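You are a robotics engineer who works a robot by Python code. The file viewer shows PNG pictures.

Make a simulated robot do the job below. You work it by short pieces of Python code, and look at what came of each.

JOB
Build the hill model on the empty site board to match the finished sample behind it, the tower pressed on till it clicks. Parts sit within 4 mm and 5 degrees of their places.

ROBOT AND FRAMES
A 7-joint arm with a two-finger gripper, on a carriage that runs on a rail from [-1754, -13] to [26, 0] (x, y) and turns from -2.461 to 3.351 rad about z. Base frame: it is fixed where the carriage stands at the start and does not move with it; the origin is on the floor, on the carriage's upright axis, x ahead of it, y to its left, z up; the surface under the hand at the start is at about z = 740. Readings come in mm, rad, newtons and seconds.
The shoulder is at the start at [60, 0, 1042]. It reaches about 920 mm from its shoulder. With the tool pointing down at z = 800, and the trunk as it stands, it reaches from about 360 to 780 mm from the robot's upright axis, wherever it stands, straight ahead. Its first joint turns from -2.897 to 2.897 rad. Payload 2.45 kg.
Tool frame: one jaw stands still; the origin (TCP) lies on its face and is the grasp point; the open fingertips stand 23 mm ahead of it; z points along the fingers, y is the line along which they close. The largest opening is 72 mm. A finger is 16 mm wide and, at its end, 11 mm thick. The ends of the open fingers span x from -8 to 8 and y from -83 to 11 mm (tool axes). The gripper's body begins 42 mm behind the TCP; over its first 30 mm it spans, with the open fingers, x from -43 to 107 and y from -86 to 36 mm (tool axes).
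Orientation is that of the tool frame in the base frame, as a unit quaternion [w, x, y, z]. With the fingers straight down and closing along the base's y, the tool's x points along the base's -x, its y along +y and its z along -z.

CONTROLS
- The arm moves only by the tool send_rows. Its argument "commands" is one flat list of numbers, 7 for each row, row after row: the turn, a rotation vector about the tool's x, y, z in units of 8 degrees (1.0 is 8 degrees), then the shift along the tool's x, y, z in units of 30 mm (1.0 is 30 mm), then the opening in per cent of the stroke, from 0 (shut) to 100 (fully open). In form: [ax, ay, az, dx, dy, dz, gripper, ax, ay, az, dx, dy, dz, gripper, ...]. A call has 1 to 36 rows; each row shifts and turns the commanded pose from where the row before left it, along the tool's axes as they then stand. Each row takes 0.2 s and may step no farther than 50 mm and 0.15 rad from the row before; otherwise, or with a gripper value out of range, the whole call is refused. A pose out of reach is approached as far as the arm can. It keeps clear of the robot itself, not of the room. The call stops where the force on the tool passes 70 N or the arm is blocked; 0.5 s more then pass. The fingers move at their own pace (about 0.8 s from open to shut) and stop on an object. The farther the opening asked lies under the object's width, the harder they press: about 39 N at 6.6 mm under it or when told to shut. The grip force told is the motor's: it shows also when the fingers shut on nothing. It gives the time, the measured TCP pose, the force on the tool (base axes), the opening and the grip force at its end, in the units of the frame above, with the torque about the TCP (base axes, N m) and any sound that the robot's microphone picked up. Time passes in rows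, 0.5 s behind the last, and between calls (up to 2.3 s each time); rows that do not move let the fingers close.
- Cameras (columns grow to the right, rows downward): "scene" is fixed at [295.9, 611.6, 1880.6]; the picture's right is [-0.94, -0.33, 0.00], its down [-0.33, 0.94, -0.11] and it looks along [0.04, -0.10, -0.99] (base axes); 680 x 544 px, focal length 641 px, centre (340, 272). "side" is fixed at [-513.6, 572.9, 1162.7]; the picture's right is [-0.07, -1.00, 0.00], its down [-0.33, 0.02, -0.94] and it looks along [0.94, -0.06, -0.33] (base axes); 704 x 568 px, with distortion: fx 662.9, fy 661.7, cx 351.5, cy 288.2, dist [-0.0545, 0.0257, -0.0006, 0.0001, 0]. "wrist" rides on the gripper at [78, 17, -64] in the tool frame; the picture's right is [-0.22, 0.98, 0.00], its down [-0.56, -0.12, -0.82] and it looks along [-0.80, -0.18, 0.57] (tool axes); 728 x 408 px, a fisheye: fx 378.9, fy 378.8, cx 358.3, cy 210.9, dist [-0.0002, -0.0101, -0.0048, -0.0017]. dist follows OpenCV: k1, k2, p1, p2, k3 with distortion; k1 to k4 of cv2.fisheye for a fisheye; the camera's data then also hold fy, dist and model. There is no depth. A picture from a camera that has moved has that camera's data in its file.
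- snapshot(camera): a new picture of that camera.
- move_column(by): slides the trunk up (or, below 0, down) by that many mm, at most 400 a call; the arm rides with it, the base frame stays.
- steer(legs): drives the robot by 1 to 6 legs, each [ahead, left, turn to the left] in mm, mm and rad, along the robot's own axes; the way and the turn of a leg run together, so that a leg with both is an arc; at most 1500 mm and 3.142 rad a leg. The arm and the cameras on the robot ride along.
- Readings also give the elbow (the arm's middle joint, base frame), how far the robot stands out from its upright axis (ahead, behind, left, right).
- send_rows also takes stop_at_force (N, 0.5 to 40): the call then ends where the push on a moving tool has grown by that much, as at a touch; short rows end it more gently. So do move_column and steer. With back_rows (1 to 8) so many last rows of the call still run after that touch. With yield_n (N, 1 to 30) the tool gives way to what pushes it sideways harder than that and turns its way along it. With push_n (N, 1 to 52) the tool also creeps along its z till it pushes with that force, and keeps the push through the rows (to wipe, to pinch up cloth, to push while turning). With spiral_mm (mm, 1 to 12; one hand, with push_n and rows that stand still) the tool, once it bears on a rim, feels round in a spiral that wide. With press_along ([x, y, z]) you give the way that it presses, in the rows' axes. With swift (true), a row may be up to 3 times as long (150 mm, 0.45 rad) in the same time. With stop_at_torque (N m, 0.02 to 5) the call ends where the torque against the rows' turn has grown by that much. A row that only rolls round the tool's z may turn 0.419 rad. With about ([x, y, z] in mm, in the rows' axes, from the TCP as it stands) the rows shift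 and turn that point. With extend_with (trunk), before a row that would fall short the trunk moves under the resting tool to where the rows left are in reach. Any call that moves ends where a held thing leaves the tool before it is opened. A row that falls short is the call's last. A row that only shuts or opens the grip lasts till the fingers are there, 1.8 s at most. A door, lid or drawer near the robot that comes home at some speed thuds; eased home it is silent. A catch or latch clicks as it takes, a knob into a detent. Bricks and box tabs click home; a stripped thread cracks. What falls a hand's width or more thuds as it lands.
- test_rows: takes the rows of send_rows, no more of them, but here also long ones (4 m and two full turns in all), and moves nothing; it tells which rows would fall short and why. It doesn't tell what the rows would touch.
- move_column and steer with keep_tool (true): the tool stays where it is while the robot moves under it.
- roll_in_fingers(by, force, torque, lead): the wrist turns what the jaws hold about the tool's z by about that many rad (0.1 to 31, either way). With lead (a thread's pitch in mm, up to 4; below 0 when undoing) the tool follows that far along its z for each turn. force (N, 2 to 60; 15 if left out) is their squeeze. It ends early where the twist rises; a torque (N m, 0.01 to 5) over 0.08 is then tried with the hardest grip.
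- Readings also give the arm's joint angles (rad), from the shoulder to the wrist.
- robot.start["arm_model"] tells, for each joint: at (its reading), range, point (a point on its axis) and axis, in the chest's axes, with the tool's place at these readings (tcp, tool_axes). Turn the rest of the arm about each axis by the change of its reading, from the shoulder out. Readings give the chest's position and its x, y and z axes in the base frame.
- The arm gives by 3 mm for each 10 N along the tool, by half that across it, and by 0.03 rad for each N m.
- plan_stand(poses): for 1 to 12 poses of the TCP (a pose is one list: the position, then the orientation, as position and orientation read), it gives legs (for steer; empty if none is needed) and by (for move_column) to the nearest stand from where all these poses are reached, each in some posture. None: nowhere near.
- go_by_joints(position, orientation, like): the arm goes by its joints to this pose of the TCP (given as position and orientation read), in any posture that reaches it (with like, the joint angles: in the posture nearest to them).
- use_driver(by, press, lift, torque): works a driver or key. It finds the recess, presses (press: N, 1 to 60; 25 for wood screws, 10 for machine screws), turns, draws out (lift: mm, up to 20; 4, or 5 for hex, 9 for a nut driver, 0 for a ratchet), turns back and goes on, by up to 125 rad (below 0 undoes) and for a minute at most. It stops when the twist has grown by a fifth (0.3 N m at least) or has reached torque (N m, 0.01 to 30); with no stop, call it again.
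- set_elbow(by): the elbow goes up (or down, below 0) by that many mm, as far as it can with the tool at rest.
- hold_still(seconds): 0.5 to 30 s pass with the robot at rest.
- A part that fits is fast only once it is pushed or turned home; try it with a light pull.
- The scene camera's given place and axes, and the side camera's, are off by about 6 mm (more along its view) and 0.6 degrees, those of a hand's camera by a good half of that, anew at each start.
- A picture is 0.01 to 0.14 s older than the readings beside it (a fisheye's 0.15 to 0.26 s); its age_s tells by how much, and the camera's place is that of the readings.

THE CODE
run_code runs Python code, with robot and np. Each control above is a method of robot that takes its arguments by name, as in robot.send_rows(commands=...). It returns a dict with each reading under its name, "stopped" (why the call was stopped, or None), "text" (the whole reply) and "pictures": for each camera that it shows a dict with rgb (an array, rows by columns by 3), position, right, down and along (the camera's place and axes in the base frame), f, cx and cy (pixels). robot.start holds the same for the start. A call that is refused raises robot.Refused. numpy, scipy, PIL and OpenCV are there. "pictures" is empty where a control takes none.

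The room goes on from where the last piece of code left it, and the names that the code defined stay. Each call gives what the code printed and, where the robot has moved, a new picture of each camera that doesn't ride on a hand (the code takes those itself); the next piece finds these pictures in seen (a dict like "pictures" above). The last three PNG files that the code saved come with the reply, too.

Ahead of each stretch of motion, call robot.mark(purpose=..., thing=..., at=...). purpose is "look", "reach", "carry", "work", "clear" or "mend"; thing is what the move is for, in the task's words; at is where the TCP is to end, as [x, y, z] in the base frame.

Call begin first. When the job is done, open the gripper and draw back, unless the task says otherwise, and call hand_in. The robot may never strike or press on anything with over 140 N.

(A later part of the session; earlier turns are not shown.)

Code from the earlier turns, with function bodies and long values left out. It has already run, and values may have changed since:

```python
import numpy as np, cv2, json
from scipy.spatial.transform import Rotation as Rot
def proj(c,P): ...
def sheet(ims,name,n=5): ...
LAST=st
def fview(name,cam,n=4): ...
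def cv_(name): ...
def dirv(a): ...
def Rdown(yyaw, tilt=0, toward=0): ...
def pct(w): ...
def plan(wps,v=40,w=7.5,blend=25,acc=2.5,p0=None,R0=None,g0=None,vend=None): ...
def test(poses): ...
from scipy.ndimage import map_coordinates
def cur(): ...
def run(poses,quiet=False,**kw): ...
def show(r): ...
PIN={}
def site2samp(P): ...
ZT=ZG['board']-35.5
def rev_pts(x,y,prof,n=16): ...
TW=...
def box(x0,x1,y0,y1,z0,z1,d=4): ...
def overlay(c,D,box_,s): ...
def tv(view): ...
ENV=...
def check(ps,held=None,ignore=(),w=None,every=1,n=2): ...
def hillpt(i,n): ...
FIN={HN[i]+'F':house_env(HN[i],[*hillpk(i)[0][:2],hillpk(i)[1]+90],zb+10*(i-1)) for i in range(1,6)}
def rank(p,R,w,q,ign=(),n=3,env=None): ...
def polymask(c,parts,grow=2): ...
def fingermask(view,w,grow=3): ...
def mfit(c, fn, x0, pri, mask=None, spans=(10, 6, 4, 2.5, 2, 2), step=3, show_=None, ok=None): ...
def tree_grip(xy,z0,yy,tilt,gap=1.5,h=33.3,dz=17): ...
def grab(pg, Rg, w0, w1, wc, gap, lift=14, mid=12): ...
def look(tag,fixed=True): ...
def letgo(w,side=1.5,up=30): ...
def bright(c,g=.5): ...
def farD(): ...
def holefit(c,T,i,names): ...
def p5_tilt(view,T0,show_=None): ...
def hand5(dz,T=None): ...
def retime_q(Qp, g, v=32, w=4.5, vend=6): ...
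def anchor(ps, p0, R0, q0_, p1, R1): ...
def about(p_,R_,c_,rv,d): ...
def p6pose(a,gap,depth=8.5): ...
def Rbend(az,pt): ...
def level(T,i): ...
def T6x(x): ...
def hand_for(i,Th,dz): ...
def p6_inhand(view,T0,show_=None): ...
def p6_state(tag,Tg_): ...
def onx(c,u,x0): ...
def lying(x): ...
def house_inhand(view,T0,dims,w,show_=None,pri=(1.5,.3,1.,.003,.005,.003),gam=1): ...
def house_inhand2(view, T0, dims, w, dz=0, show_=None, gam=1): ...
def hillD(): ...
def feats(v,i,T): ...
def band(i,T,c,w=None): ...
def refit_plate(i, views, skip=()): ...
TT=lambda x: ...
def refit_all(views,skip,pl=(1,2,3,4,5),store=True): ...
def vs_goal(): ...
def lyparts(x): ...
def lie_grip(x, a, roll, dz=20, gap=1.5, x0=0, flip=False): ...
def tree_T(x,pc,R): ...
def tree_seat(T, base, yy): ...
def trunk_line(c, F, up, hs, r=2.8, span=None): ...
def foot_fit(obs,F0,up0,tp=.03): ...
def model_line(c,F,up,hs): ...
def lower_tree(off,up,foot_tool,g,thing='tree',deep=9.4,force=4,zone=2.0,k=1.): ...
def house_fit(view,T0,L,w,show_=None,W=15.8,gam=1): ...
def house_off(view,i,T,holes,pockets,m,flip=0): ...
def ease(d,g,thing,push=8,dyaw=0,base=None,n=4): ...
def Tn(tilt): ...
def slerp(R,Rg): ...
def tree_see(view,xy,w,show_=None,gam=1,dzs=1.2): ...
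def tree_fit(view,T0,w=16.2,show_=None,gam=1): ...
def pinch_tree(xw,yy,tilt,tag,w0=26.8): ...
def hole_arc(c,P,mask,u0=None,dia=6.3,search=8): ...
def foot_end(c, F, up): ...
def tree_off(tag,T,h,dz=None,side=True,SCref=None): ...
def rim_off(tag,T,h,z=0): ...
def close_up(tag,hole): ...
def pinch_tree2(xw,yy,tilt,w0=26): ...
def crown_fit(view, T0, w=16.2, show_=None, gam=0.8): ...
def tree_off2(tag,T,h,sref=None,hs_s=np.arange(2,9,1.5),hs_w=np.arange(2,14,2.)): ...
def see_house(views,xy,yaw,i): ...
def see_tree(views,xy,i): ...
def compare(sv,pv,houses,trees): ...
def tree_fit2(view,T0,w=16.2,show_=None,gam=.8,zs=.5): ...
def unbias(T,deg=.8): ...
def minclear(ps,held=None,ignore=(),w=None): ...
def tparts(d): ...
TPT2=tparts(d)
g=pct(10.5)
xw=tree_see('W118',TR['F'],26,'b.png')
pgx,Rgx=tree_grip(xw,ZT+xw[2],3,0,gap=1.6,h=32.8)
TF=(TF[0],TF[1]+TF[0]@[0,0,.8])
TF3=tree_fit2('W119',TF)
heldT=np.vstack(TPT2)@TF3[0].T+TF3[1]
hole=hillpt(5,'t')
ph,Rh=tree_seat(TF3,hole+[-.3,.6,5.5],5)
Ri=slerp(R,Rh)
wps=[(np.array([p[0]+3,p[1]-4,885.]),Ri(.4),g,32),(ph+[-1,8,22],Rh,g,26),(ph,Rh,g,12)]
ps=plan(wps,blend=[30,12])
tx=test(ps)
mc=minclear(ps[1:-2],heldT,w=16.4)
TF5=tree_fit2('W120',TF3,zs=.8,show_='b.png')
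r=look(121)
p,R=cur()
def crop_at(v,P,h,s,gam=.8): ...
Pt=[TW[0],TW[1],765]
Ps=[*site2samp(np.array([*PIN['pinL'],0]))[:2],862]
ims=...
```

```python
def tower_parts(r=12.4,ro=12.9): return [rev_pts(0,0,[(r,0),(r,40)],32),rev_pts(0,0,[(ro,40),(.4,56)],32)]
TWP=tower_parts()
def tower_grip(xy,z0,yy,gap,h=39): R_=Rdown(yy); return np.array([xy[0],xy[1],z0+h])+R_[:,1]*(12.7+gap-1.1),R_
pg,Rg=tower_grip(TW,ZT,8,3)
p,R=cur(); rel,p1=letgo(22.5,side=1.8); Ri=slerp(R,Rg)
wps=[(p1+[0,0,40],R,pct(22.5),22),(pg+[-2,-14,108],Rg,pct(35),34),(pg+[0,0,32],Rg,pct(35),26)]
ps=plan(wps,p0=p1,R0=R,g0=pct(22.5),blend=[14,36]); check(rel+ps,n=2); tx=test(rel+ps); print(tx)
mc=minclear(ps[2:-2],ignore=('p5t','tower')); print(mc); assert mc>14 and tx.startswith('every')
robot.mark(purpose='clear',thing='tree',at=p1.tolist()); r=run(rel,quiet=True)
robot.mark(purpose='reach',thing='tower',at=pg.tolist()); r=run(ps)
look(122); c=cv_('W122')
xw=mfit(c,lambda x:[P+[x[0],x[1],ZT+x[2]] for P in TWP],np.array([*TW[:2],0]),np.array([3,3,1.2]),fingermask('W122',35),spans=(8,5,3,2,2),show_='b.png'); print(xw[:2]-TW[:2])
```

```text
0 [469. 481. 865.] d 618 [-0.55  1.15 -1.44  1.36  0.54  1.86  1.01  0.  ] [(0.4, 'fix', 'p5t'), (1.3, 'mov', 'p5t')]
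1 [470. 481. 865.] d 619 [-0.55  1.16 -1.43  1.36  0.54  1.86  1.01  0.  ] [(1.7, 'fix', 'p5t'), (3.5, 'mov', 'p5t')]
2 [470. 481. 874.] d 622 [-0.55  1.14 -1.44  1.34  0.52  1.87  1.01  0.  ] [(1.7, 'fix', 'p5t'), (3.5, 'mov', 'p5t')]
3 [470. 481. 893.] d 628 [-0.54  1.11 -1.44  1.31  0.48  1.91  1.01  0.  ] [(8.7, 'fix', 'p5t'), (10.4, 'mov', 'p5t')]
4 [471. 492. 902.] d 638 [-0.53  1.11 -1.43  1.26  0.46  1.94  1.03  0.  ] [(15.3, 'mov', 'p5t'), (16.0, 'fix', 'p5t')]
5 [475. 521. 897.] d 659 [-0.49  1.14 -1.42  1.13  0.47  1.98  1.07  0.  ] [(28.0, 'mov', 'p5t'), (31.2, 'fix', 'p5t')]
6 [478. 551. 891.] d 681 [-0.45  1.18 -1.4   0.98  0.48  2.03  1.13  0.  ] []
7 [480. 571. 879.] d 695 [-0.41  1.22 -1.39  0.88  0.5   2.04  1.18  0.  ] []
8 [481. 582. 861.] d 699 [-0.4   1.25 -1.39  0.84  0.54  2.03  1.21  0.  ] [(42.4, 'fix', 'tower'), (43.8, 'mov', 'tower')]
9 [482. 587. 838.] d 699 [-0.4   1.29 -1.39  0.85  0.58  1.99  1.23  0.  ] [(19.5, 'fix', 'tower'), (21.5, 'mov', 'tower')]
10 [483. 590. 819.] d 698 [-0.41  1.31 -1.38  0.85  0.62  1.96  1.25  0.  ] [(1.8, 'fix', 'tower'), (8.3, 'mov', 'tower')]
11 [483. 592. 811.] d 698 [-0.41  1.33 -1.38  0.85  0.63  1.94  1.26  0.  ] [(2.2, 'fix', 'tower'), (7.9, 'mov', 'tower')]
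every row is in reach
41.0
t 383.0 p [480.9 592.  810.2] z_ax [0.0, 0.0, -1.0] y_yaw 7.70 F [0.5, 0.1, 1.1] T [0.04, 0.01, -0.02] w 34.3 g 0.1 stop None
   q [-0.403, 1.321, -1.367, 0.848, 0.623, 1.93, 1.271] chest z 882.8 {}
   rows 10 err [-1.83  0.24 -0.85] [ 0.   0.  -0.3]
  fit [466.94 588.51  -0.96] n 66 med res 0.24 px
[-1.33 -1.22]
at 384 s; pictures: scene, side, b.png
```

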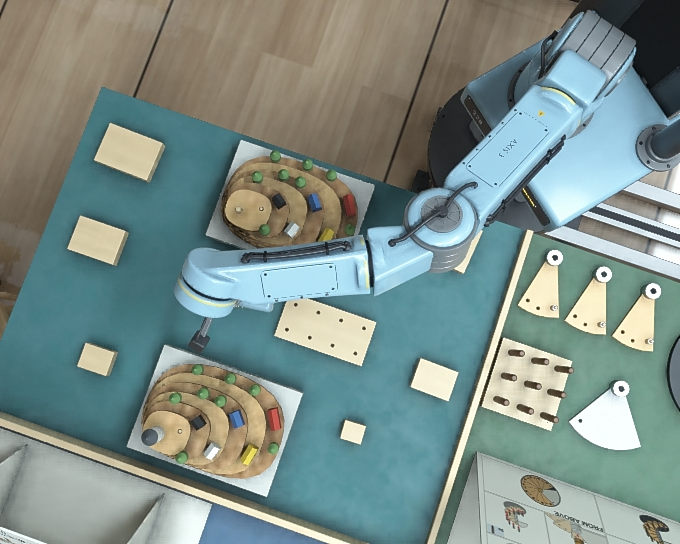

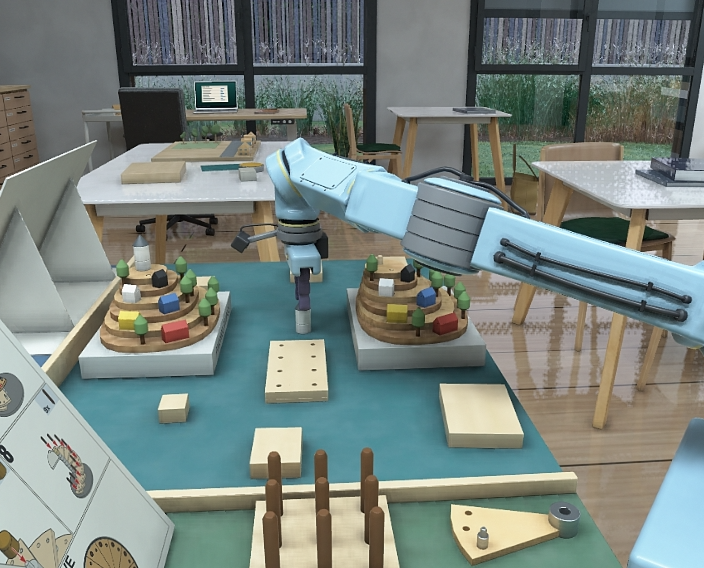

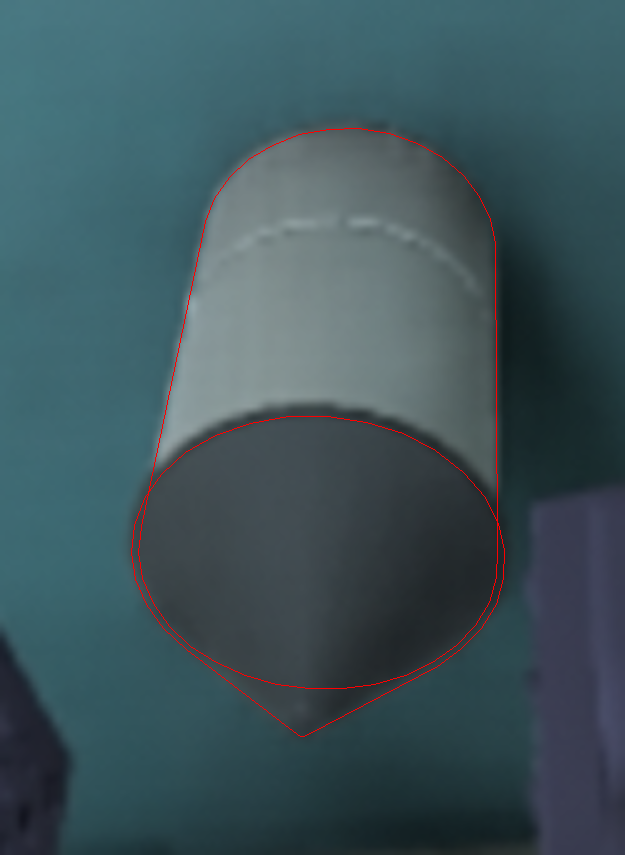

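```python
pg,Rg=tower_grip(xw,ZT+xw[2]*.7,8,2.0); ps,pc=grab(pg,Rg,34.3,31,14,2.0,mid=16)
robot.mark(purpose='reach',thing='tower',at=pc.tolist()); r=run(ps); r=look(123); show(r); p,R=cur(); wT=r['width']
T0=(R.T,(np.array([xw[0],xw[1],ZT+xw[2]*.7])-p)@R); print(T0[1])
def tower_fit(view,T0,w,show_=None,zs=.8,gam=.9):
    c=bright(tv(view),gam)
    def TT(x): Q=Rot.from_rotvec([x[3],x[4],0]).as_matrix(); m=T0[0]@[0,0,30]+T0[1]; return Q@T0[0],Q@(T0[1]-m)+m+x[:3]
    fm=polymask(c,[box(-8,8,1,14,-42,23,8),box(-8,8,-w-13,-w,-42,23,8)],3)
    x=mfit(c,lambda x:[P@TT(x)[0].T+TT(x)[1] for P in TWP],np.zeros(5),np.array([2,1,zs,.015,.02]),fm,spans=(5,3,2,2),show_=show_); T=TT(x); print('  base in tool',T[1],'was',T0[1],'lean',np.degrees(x[3:])); return T
TT1=tower_fit('W123',T0,wT,'b.png')
sheet([crop_at(v,[467,588.5,765],26,600) for v in('SD121','SD123')],'a.png',2)
```

```text
t 385.8 p [478.8 590.4 779.3] z_ax [0.003, 0.0, -1.0] y_yaw 7.70 F [0.0, 0.0, -0.9] T [-0.02, 0.02, -0.01] w 23.5 g 38.9 stop None
   q [-0.435, 1.368, -1.384, 0.916, 0.698, 1.874, 1.26] chest z 882.8 {}
   rows 9 err [0.07 0.24 0.93] [ 0.01 -0.16 -0.3 ]
t 386.3 p [478.9 590.3 779.3] z_ax [0.003, 0.0, -1.0] y_yaw 7.70 F [-0.2, 1.4, -1.3] T [0.01, 0.0, 0.0] w 23.5 g 38.2 stop None
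   q [-0.435, 1.368, -1.384, 0.916, 0.698, 1.874, 1.26] chest z 882.8 {'mean force': [-0.12, 0.33, -0.21]}
[ -0.05 -11.94  39.17]
  fit [ 0.04 -0.05 -0.74 -0.01  0.01] n 70 med res 0.28 px
  base in tool [  0.41 -11.74  38.42] was [ -0.05 -11.94  39.17] lean [-0.47  0.81]
at 386 s; pictures: scene, side, b.png, a.png
```

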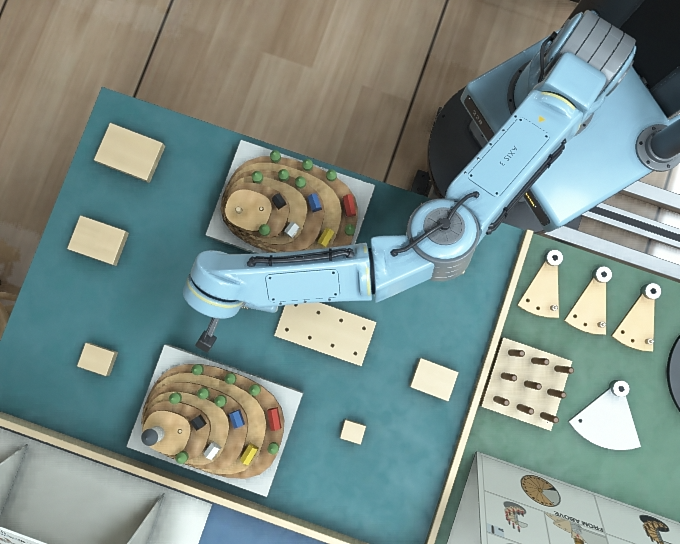

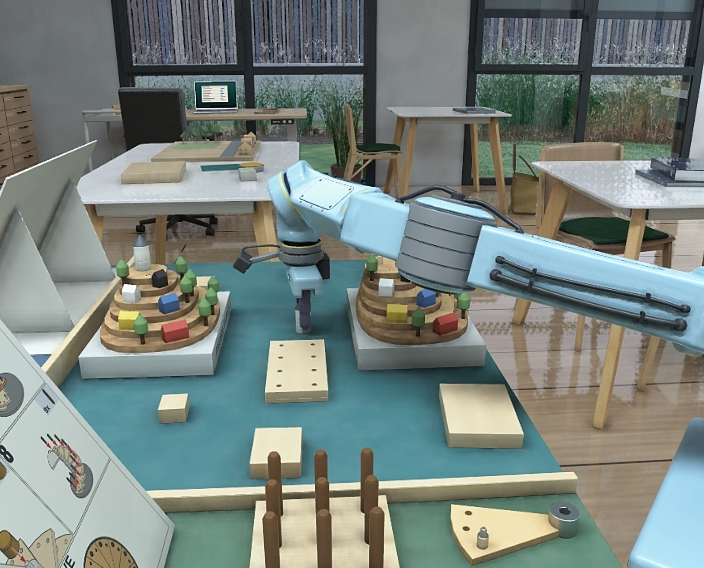

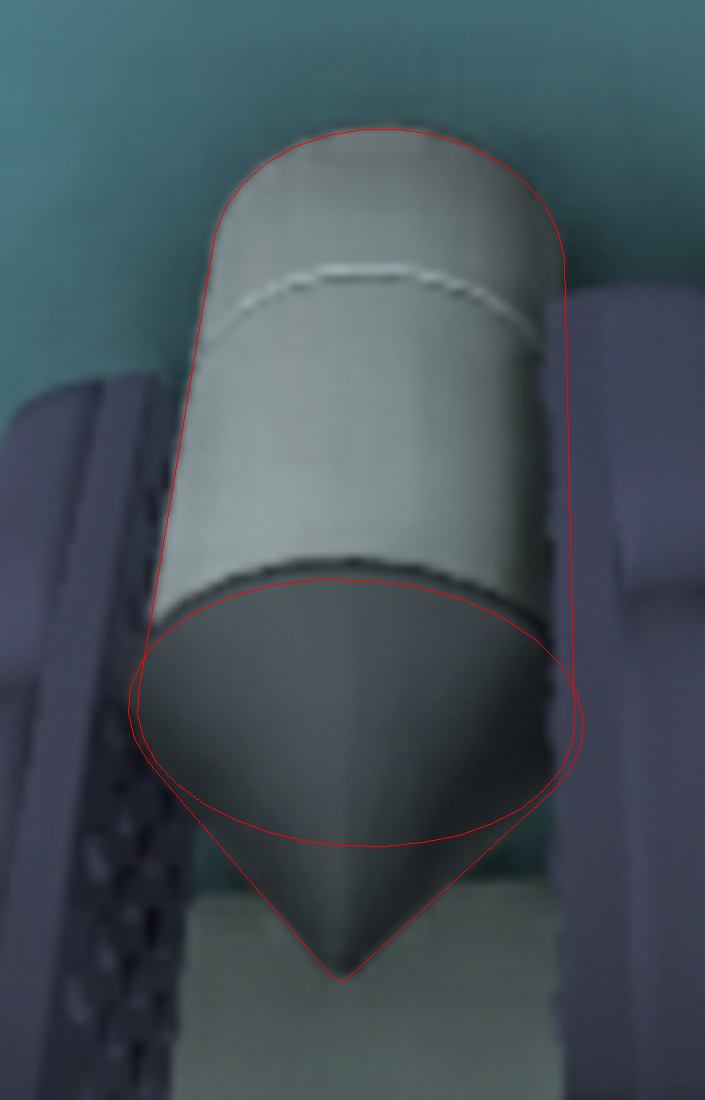

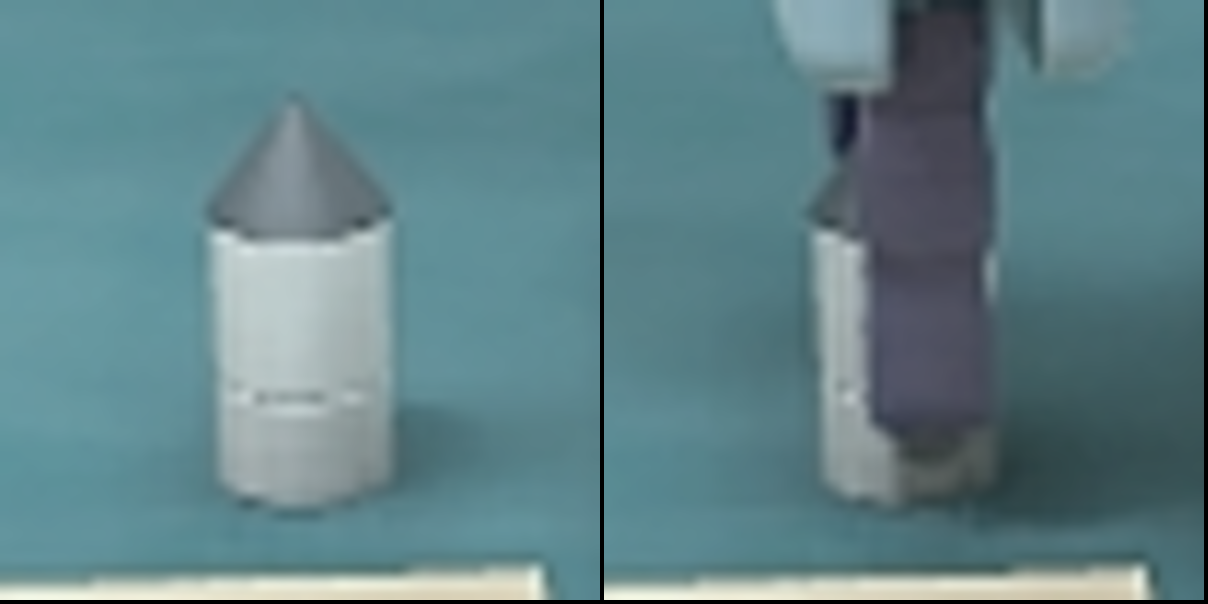

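```python
TT2=(T0[0],np.array([.2,-11.85,38.8])); heldW=np.vstack(TWP)@TT2[0].T+TT2[1]; ENV.pop('tower',None); g=pct(14)
pin=np.array([*PIN['pinL'],850.5]); p,R=cur(); ph,Rh=tree_seat(TT2,pin+[0,.3,6],10); Ri=slerp(R,Rh)
wps=[(np.array([p[0]+8,p[1]-12,880.]),Ri(.3),g,34),(ph+[-4,22,20],Rh,g,32),(ph,Rh,g,12)]
ps=plan(wps,blend=[45,14]); check(ps,held=heldW,w=wT,n=3); tx=test(ps); mc=minclear(ps[1:-2],heldW,w=wT); print(tx,mc); assert mc>10 and tx.startswith('every')
robot.mark(purpose='carry',thing='tower',at=(ph-[0,0,21]).tolist()); r=run(ps)
look(124); TT3=tower_fit('W124',TT2,wT)
p,R=cur(); PINP=rev_pts(0,0,[(4,0),(4,13.5),(2.8,15)],24)+[pin[0],pin[1],835.5]
D={i:(P@TT2[0].T+TT2[1])@R.T+p for i,P in enumerate(TWP)}; D['pin']=PINP
cs=cv_('SD124'); cw=bright(cv_('W124'),.8); u=proj(cs,pin)[0].astype(int); v=proj(cw,pin)[0].astype(int); bs=np.array([u[0]-16,u[1]-18,u[0]+16,u[1]+14]); bw=np.array([v[0]-48,v[1]-48,v[0]+48,v[1]+48])
sheet([overlay(cs,D,bs,18),overlay(cs,{},bs,18),overlay(cw,D,bw,6),overlay(cw,{},bw,6)],'a.png',2)
```

```text
0 [480. 589. 789.] d 691 [-0.43  1.35 -1.38  0.91  0.68  1.89  1.25  0.  ] [(9.7, 'held', 'table'), (25.5, 'fix', 'table'), (25.5, 'mov', 'table')]
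1 [481. 586. 811.] d 693 [-0.42  1.32 -1.39  0.89  0.64  1.93  1.23  0.  ] [(32.1, 'held', 'table')]
2 [484. 582. 842.] d 697 [-0.4   1.28 -1.39  0.86  0.58  1.99  1.21  0.  ] []
3 [489. 572. 869.] d 698 [-0.39  1.24 -1.39  0.85  0.52  2.04  1.18  0.  ] []
4 [496. 554. 887.] d 694 [-0.38  1.2  -1.39  0.89  0.48  2.05  1.12  0.  ] []
5 [505. 529. 899.] d 685 [-0.38  1.17 -1.38  0.96  0.45  2.04  1.05  0.  ] [(33.6, 'mov', 'p5t'), (36.0, 'held', 'p5t'), (36.2, 'held', 'h6')]
6 [515. 503. 909.] d 677 [-0.37  1.13 -1.38  1.02  0.43  2.02  0.99  0.  ] [(28.7, 'mov', 'p5t'), (29.0, 'held', 'p5t'), (29.6, 'held', 'pinL')]
7 [520. 488. 912.] d 671 [-0.37  1.12 -1.38  1.06  0.42  2.01  0.95  0.  ] [(22.9, 'held', 'pinL'), (31.1, 'held', 'p5t'), (32.0, 'mov', 'p5t')]
8 [523. 479. 908.] d 665 [-0.37  1.12 -1.38  1.09  0.43  1.98  0.93  0.  ] [(17.9, 'held', 'pinL'), (29.9, 'mov', 'p5t'), (31.0, 'held', 'p5t')]
9 [524. 470. 900.] d 659 [-0.38  1.12 -1.38  1.14  0.45  1.96  0.92  0.  ] [(10.6, 'held', 'pinL'), (25.9, 'held', 'h6'), (27.1, 'fix', 'pinL')]
10 [525. 465. 895.] d 654 [-0.38  1.12 -1.38  1.16  0.46  1.94  0.91  0.  ] [(9.0, 'held', 'pinL'), (21.0, 'held', 'h6'), (22.3, 'mov', 'pinL')]
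every row is in reach 17.9
t 389.0 p [524.1 465.7 894.2] z_ax [-0.001, -0.002, -1.0] y_yaw 10.30 F [-0.1, 0.7, 0.3] T [0.05, 0.01, 0.0] w 23.5 g 38.0 stop None
   q [-0.377, 1.115, -1.368, 1.157, 0.449, 1.927, 0.915] chest z 883.1 {}
   rows 11 err [-1.06  0.86 -1.11] [-0.09  0.1   0.3 ]
  fit [-0.59 -0.25  0.06 -0.01  0.03] n 71 med res 0.20 px
  base in tool [  0.4  -11.7   38.85] was [  0.2  -11.85  38.8 ] lean [-0.76  1.51]
at 389 s; pictures: scene, side, a.png
```

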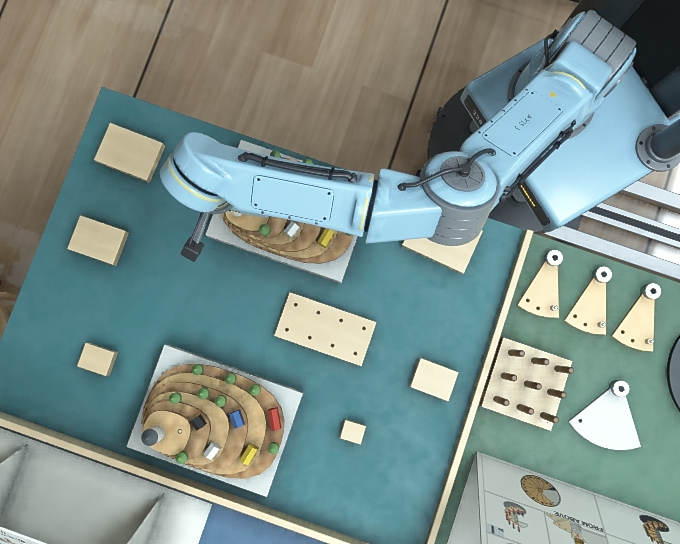

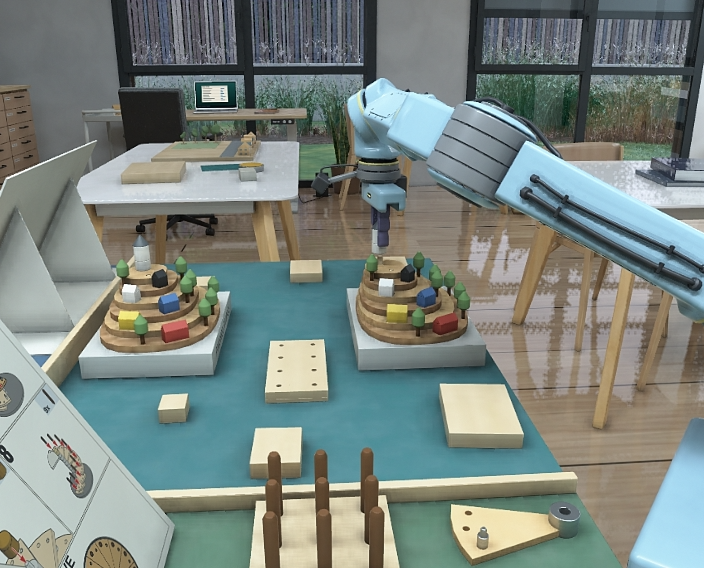

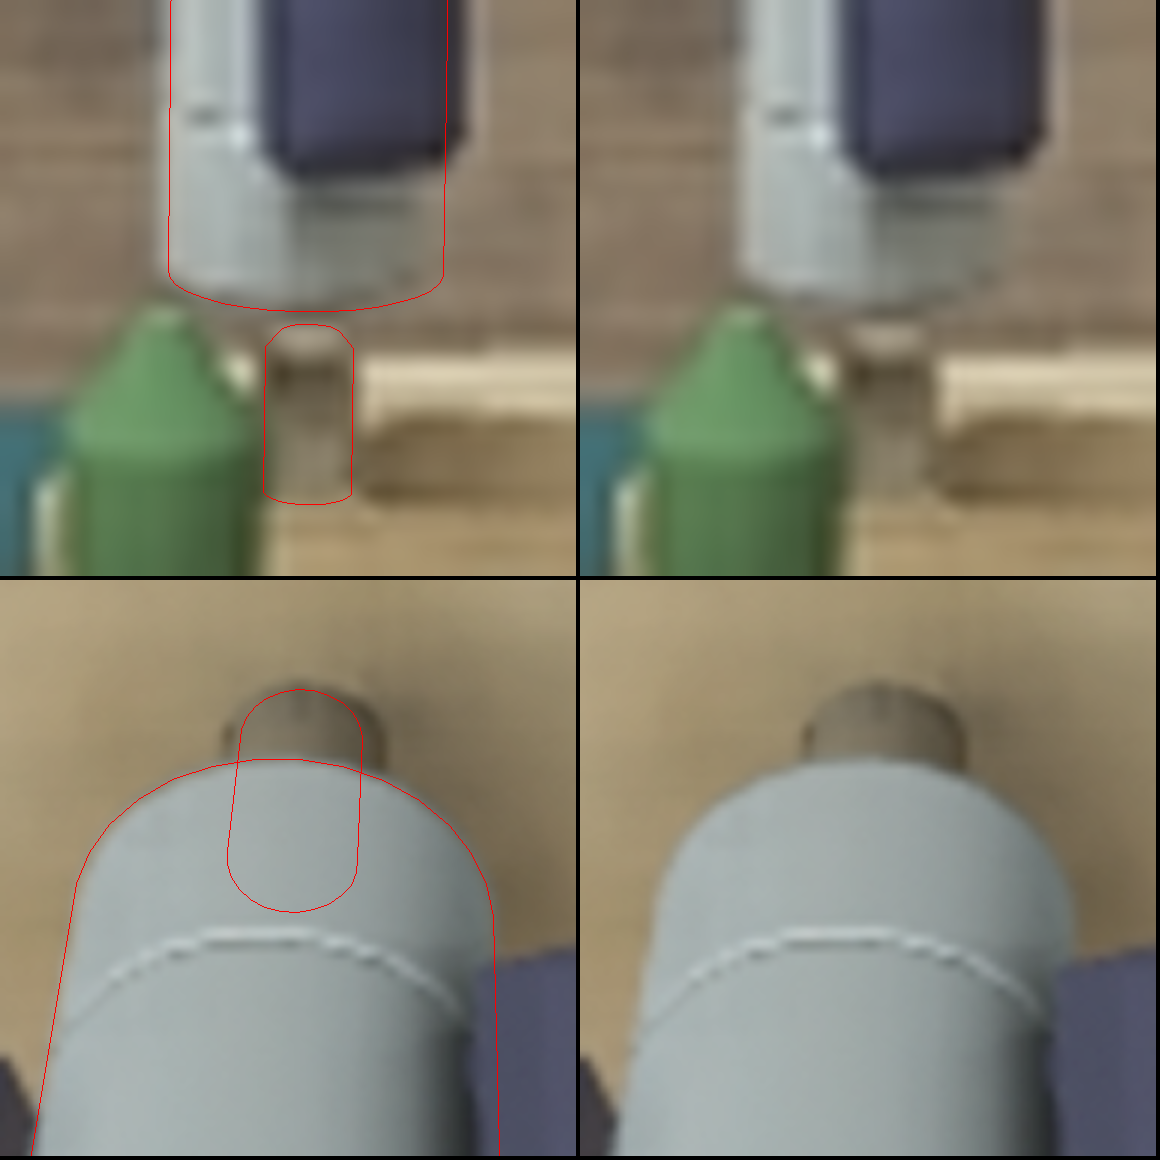

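```python
b0=p+R@TT2[1]; print('model',b0-pin); e=np.cross(b0-np.array(cs['position']),[0,0,1.]); e/=np.linalg.norm(e); print(e)
pinp=lambda c_,r_=4.9:[rev_pts(0,0,[(r_,0),(r_,13.3),(r_-1.4,15)],24)+c_]
xs=mfit(cs,lambda x:[P+b0+e*x[0]+[0,0,x[1]] for P in TWP[:1]],np.zeros(2),np.array([2,2.]),spans=(2,1.5,1.5),step=1,ok=lambda k,X,u:X[2]<b0[2]+9 or ((X-b0)@e<-10 and X[2]<b0[2]+36),show_='b.png')
for v in('SD102','SD111','SD114','SD116','SD117'):
    try: mfit(cv_(v),lambda x:pinp(pin-[0,0,15]+e*x[0]+[0,0,x[1]]),np.zeros(2),np.array([2,1.]),spans=(1.5,1.2),step=.7,ok=lambda k,X,u:X[2]>838)
    except Exception as ex: print(ex)
mT=polymask(cw,[D[0],D[1]],2)
xh=mfit(cw,lambda x:[rev_pts(0,0,[(1,0)],32)*[x[2],x[2],1]+[pin[0]+x[0],pin[1]+x[1],835.5]],np.array([0,0,5.3]),np.array([2,2,.5]),mT,spans=(3,2,2),step=1,show_='a.png')
print('hand picture: off',b0[:2]-pin[:2]-xh[:2])
```

```text
model [-0.24  0.46  5.77]
[-0.11 -0.99  0.  ]
  fit [-0.8   1.09] n 40 med res 0.15 px
  fit [-0.21 -0.36] n 32 med res 0.17 px
  fit [-0.22 -0.35] n 32 med res 0.17 px
  fit [-0.41 -0.1 ] n 32 med res 0.40 px
  fit [-0.1  -0.21] n 32 med res 0.08 px
  fit [-0.09 -0.21] n 32 med res 0.08 px
  fit [ 0.06 -0.96  5.6 ] n 34 med res 0.11 px
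hand picture: off [-0.31  1.42]
at 389 s; pictures: b.png, a.png
```

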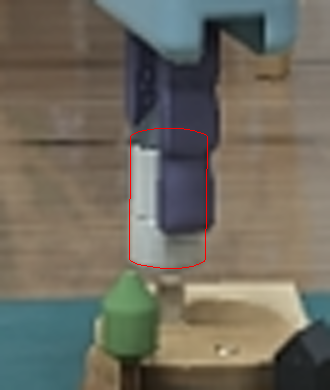

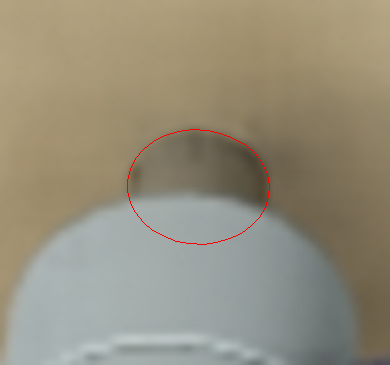

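```python
r=lower_tree([-.45,1.15,6.0],np.array([0,0,1.]),TT2[1],g,thing='tower',deep=15,force=7)
print(r['text'][-400:] if 'sound' in r['text'] else 'no sound')
r=look(125); show(r); p,R=cur(); b=p+R@TT2[1]; print('base above the plate',b-pin+[0,0,15])
D={i:(P@TT2[0].T+TT2[1])@R.T+p for i,P in enumerate(TWP)}
cs=cv_('SD125'); cw=bright(cv_('W125'),.8)
sheet([overlay(cs,{},bs,18),overlay(cw,{},bw,6)],'a.png',2)
```

```text
t 391.9 p [525.1 463.2 875.1] z_ax [-0.003, -0.0, -1.0] y_yaw 10.30 F [-0.1, 0.4, -0.7] T [0.05, 0.06, 0.0] w 23.5 g 38.5 stop stopped in row 8: the force on the tool changed by as much as was asked; the commanded pose now lies on the row's line, as far along as the tool got
   q [-0.389, 1.152, -1.386, 1.196, 0.503, 1.902, 0.897] chest z 882.9 {'heard': 'snap', 'stopped in row 8': "the force on the tool changed by as much as was asked; the commanded pose now lies on the row's line, as far along as the tool got"}
   rows 8 err [-0.28 -0.68  1.03] [0.   0.17 0.24]
   short by 1.0321274343568803
no sound
t 392.4 p [525.1 463.2 875.1] z_ax [-0.003, -0.0, -1.0] y_yaw 10.30 F [1.1, 0.3, -0.1] T [0.12, 0.03, -0.01] w 23.5 g 38.7 stop None
   q [-0.389, 1.152, -1.386, 1.196, 0.503, 1.902, 0.897] chest z 882.9 {'mean force': [-0.39, -0.44, -0.52]}
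base above the plate [-0.18 -1.42  0.83]
at 392 s; pictures: scene, side, a.png
```

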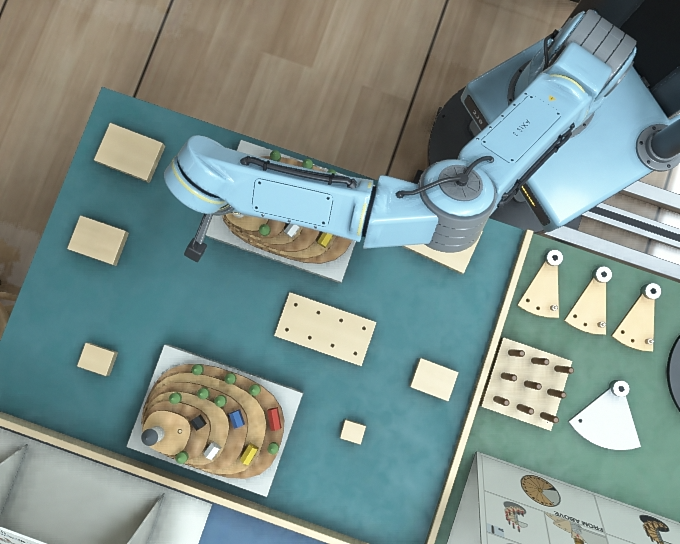

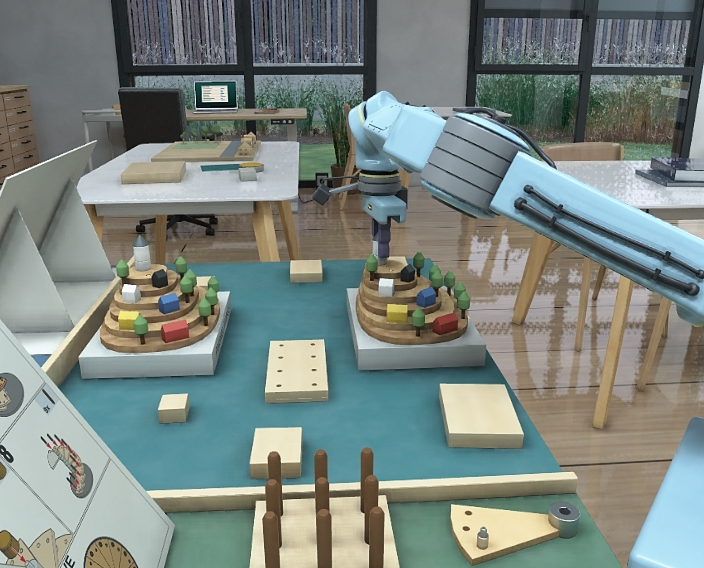

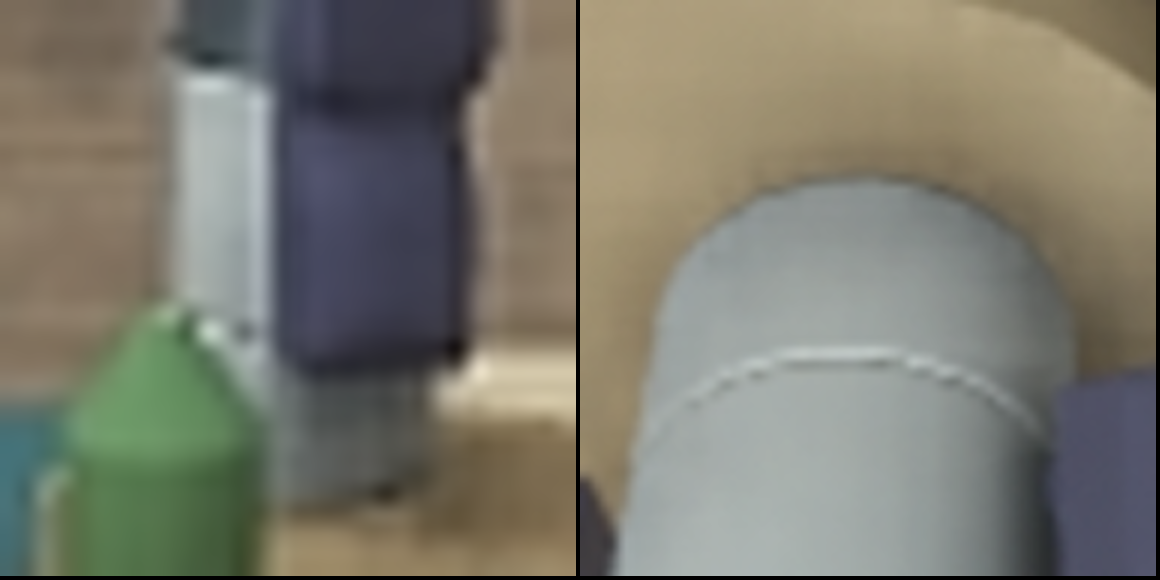

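```python
p,R=cur(); z_before=LAST['position'][2]
robot.mark(purpose='work',thing='tower',at=(p+[0,0,1.5]).tolist())
r=run([(p+[0,0,z],R,g) for z in np.arange(.4,3.3,.4)],stop_at_force=3); print(r['text'][:60],r.get('heard'))
r=look(126); show(r); print('rose by',r['position'][2]-z_before)
sheet([overlay(cv_('SD125'),{},bs,18),overlay(cv_('SD126'),{},bs,18),overlay(bright(cv_('W125'),.8),{},np.array([270,40,430,200]),4)[:576,:576],overlay(bright(cv_('W126'),.8),{},np.array([270,40,430,200]),4)[:576,:576]],'a.png',2)
```

```text
t 393.5 p [525.1 463.2 875.1] z_ax [-0.003, -0.0, -1.0] y_yaw 10.14 F [-0.4, 0.0, -0.7] T [0.08, 0.02, 0.03] w 23.5 g 38.4 stop stopped in row 3: the force on the tool changed by as much as was asked; the commanded pose now lies on the row's line, as far along as the tool got
   q [-0.389, 1.152, -1.384, 1.196, 0.503, 1.902, 0.897] chest z 882.9 {'stopped in row 3': "the force on the tool changed by as much as was asked; the commanded pose now lies on the row's line, as far along as the tool got"}
   rows 8 err [ 0.   0.  -3.2] [-0.   -0.   -0.16]
time_s: 393.5
position: [525.1, 463.2, 875.1]
orientation: [ None
t 394.0 p [525.1 463.2 875.1] z_ax [-0.003, -0.0, -1.0] y_yaw 10.14 F [-0.6, -0.4, 0.4] T [0.08, 0.05, -0.02] w 23.5 g 38.4 stop None
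   q [-0.389, 1.152, -1.386, 1.196, 0.503, 1.902, 0.897] chest z 882.9 {'mean force': [-0.32, -0.5, -0.37]}
rose by 0.0
at 394 s; pictures: scene, side, a.png
```

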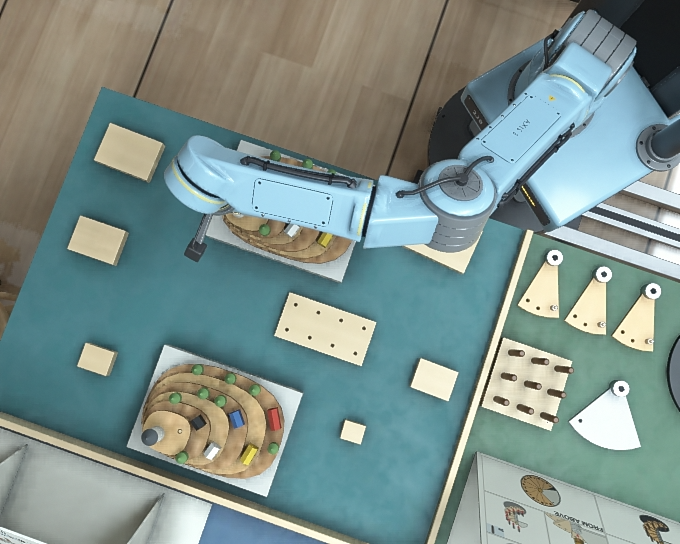

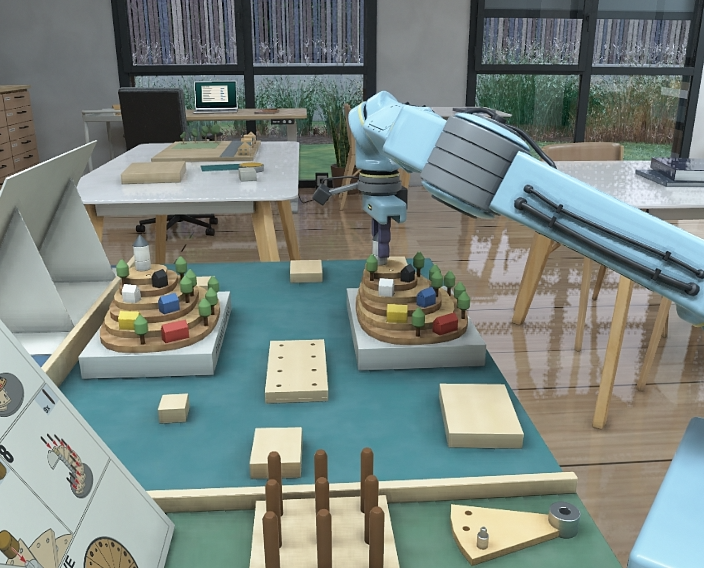

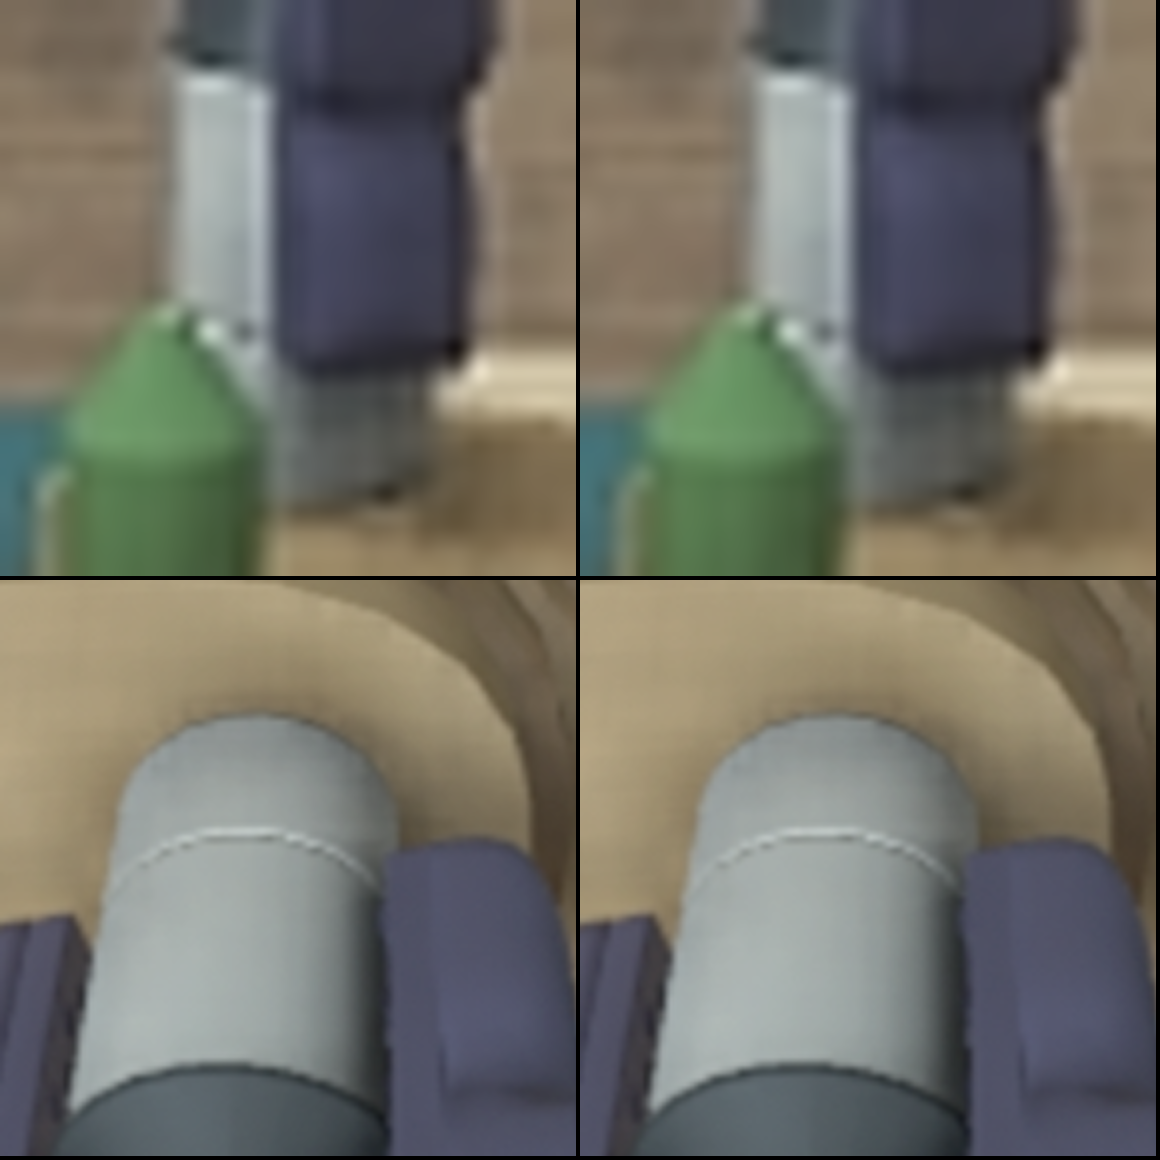

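```python
fview('SD127','side',24); cs=cv_('SD127'); sp=site2samp(np.array([*PIN['pinL'],0]))[:2]
def ring_z(c,xy,z,ang,r=12.4,span=3,sign=1):
    v=np.array(c['position'])[:2]-xy; a0=np.degrees(np.arctan2(v[1],v[0])); g_=c['rgb'].astype(float); out=[]
    for a in ang:
        zs=np.arange(-span,span+.01,.1); P=np.array([[*(xy+dirv(a0+a)[:2]*r),z+d] for d in zs]); U=proj(c,P)
        pr=np.stack([map_coordinates(g_[...,j],[U[:,1],U[:,0]],order=3) for j in range(3)],1); d=np.linalg.norm(np.gradient(pr,axis=0),axis=1); w=np.clip(d-.6*d.max(),0,None); out.append((w*zs).sum()/w.sum())
    return np.round(out,1)
for nm,xy in(('site',PIN['pinL']),('sample',sp)):
    print(nm,'roof edge',ring_z(cs,xy,875.5,(-55,-45,-35)),'base',ring_z(cs,xy,835.5,(-5,5,15,25)))
print('loose tower: roof edge',ring_z(cv_('SD121'),TW[:2],780,(-55,-45,-35)),'base',ring_z(cv_('SD121'),TW[:2],740,(-5,5,15,25)))
sheet([overlay(cs,{i:P+[*xy,835.5] for i,P in enumerate(TWP)},np.array([*(proj(cs,[*xy,860])[0].astype(int)-[20,26]),*(proj(cs,[*xy,860])[0].astype(int)+[20,26])]),15) for xy in(PIN['pinL'],sp)],'a.png',2)
```

```text
site roof edge [1.3 1.8 2.1] base [0.7 0.8 0.7 2.3]
sample roof edge [0.6 1.  1.2] base [0.6 1.  1.  0.7]
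loose tower: roof edge [-0.7 -0.2 -1.3] base [ 0.2 -0.1  1.5  1.3]
at 394 s; pictures: a.png
```

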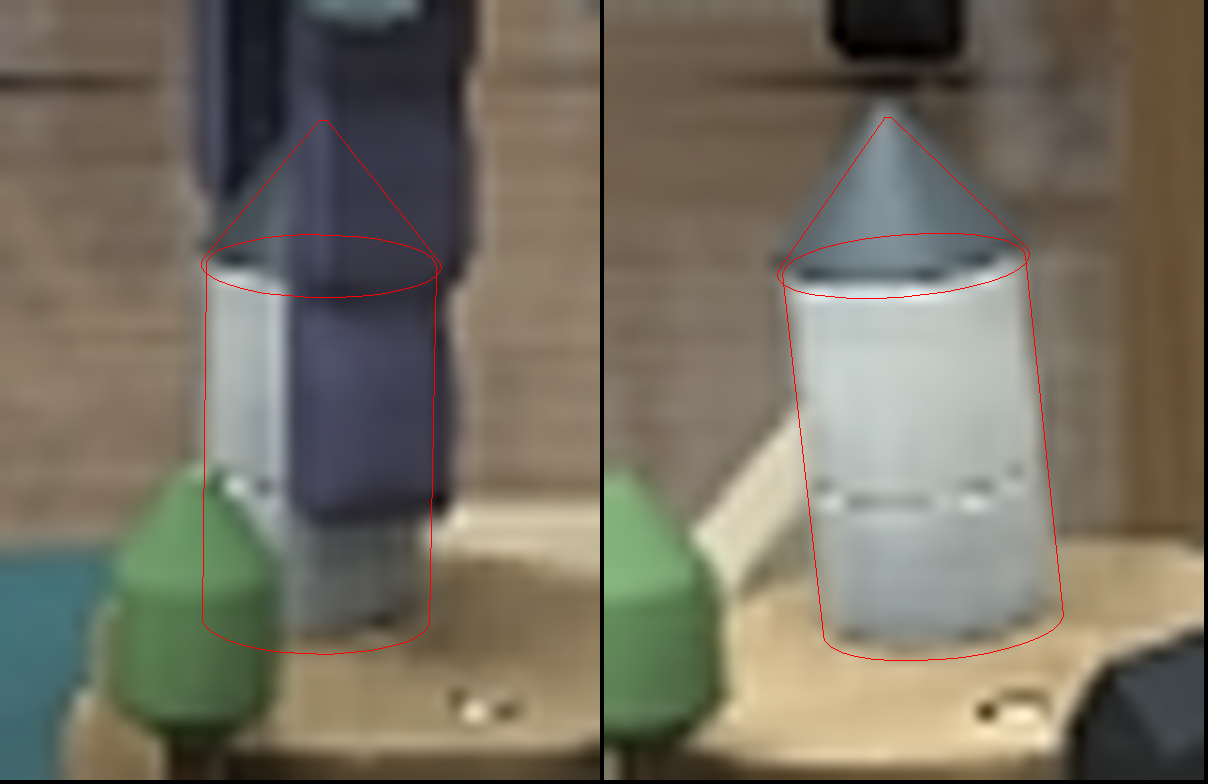

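```python
p,R=cur(); robot.mark(purpose='work',thing='tower',at=(p-[0,0,.8]).tolist())
r=run([(p,R,g)]*4,push_n=15); print(r.get('heard'))
r=look(128); show(r); fview('SD128','side',24); cs=cv_('SD128')
print('roof edge',ring_z(cs,PIN['pinL'],875.5,(-55,-45,-35)),'base',ring_z(cs,PIN['pinL'],835.5,(-5,5,15,25)))
sheet([overlay(cv_('SD127'),{},bs,18),overlay(cs,{},bs,18),overlay(bright(cv_('W126'),.8),{},np.array([270,40,430,200]),4)[:576,:576],overlay(bright(cv_('W128'),.8),{},np.array([270,40,430,200]),4)[:576,:576]],'a.png',2)
```

```text
t 395.0 p [525.2 463.1 875.1] z_ax [-0.003, -0.0, -1.0] y_yaw 10.30 F [-2.0, -0.1, 14.1] T [0.0, 0.2, 0.02] w 23.5 g 38.4 stop None
   q [-0.386, 1.152, -1.382, 1.192, 0.503, 1.902, 0.899] chest z 883.9 {'mean force': [-1.22, 0.41, 12.83]}
   rows 4 err [ 0.1 -0.1  0. ] [0.   0.   0.16]
None
t 395.6 p [525.2 463.1 875.1] z_ax [-0.004, -0.002, -1.0] y_yaw 10.30 F [-2.0, -0.8, 14.0] T [-0.03, 0.18, 0.01] w 23.5 g 38.0 stop None
   q [-0.386, 1.152, -1.382, 1.192, 0.503, 1.902, 0.899] chest z 883.9 {'mean force': [-2.12, -0.08, 14.49]}
roof edge [1.3 1.8 2.1] base [0.7 0.8 0.7 2. ]
at 396 s; pictures: scene, side, a.png
```

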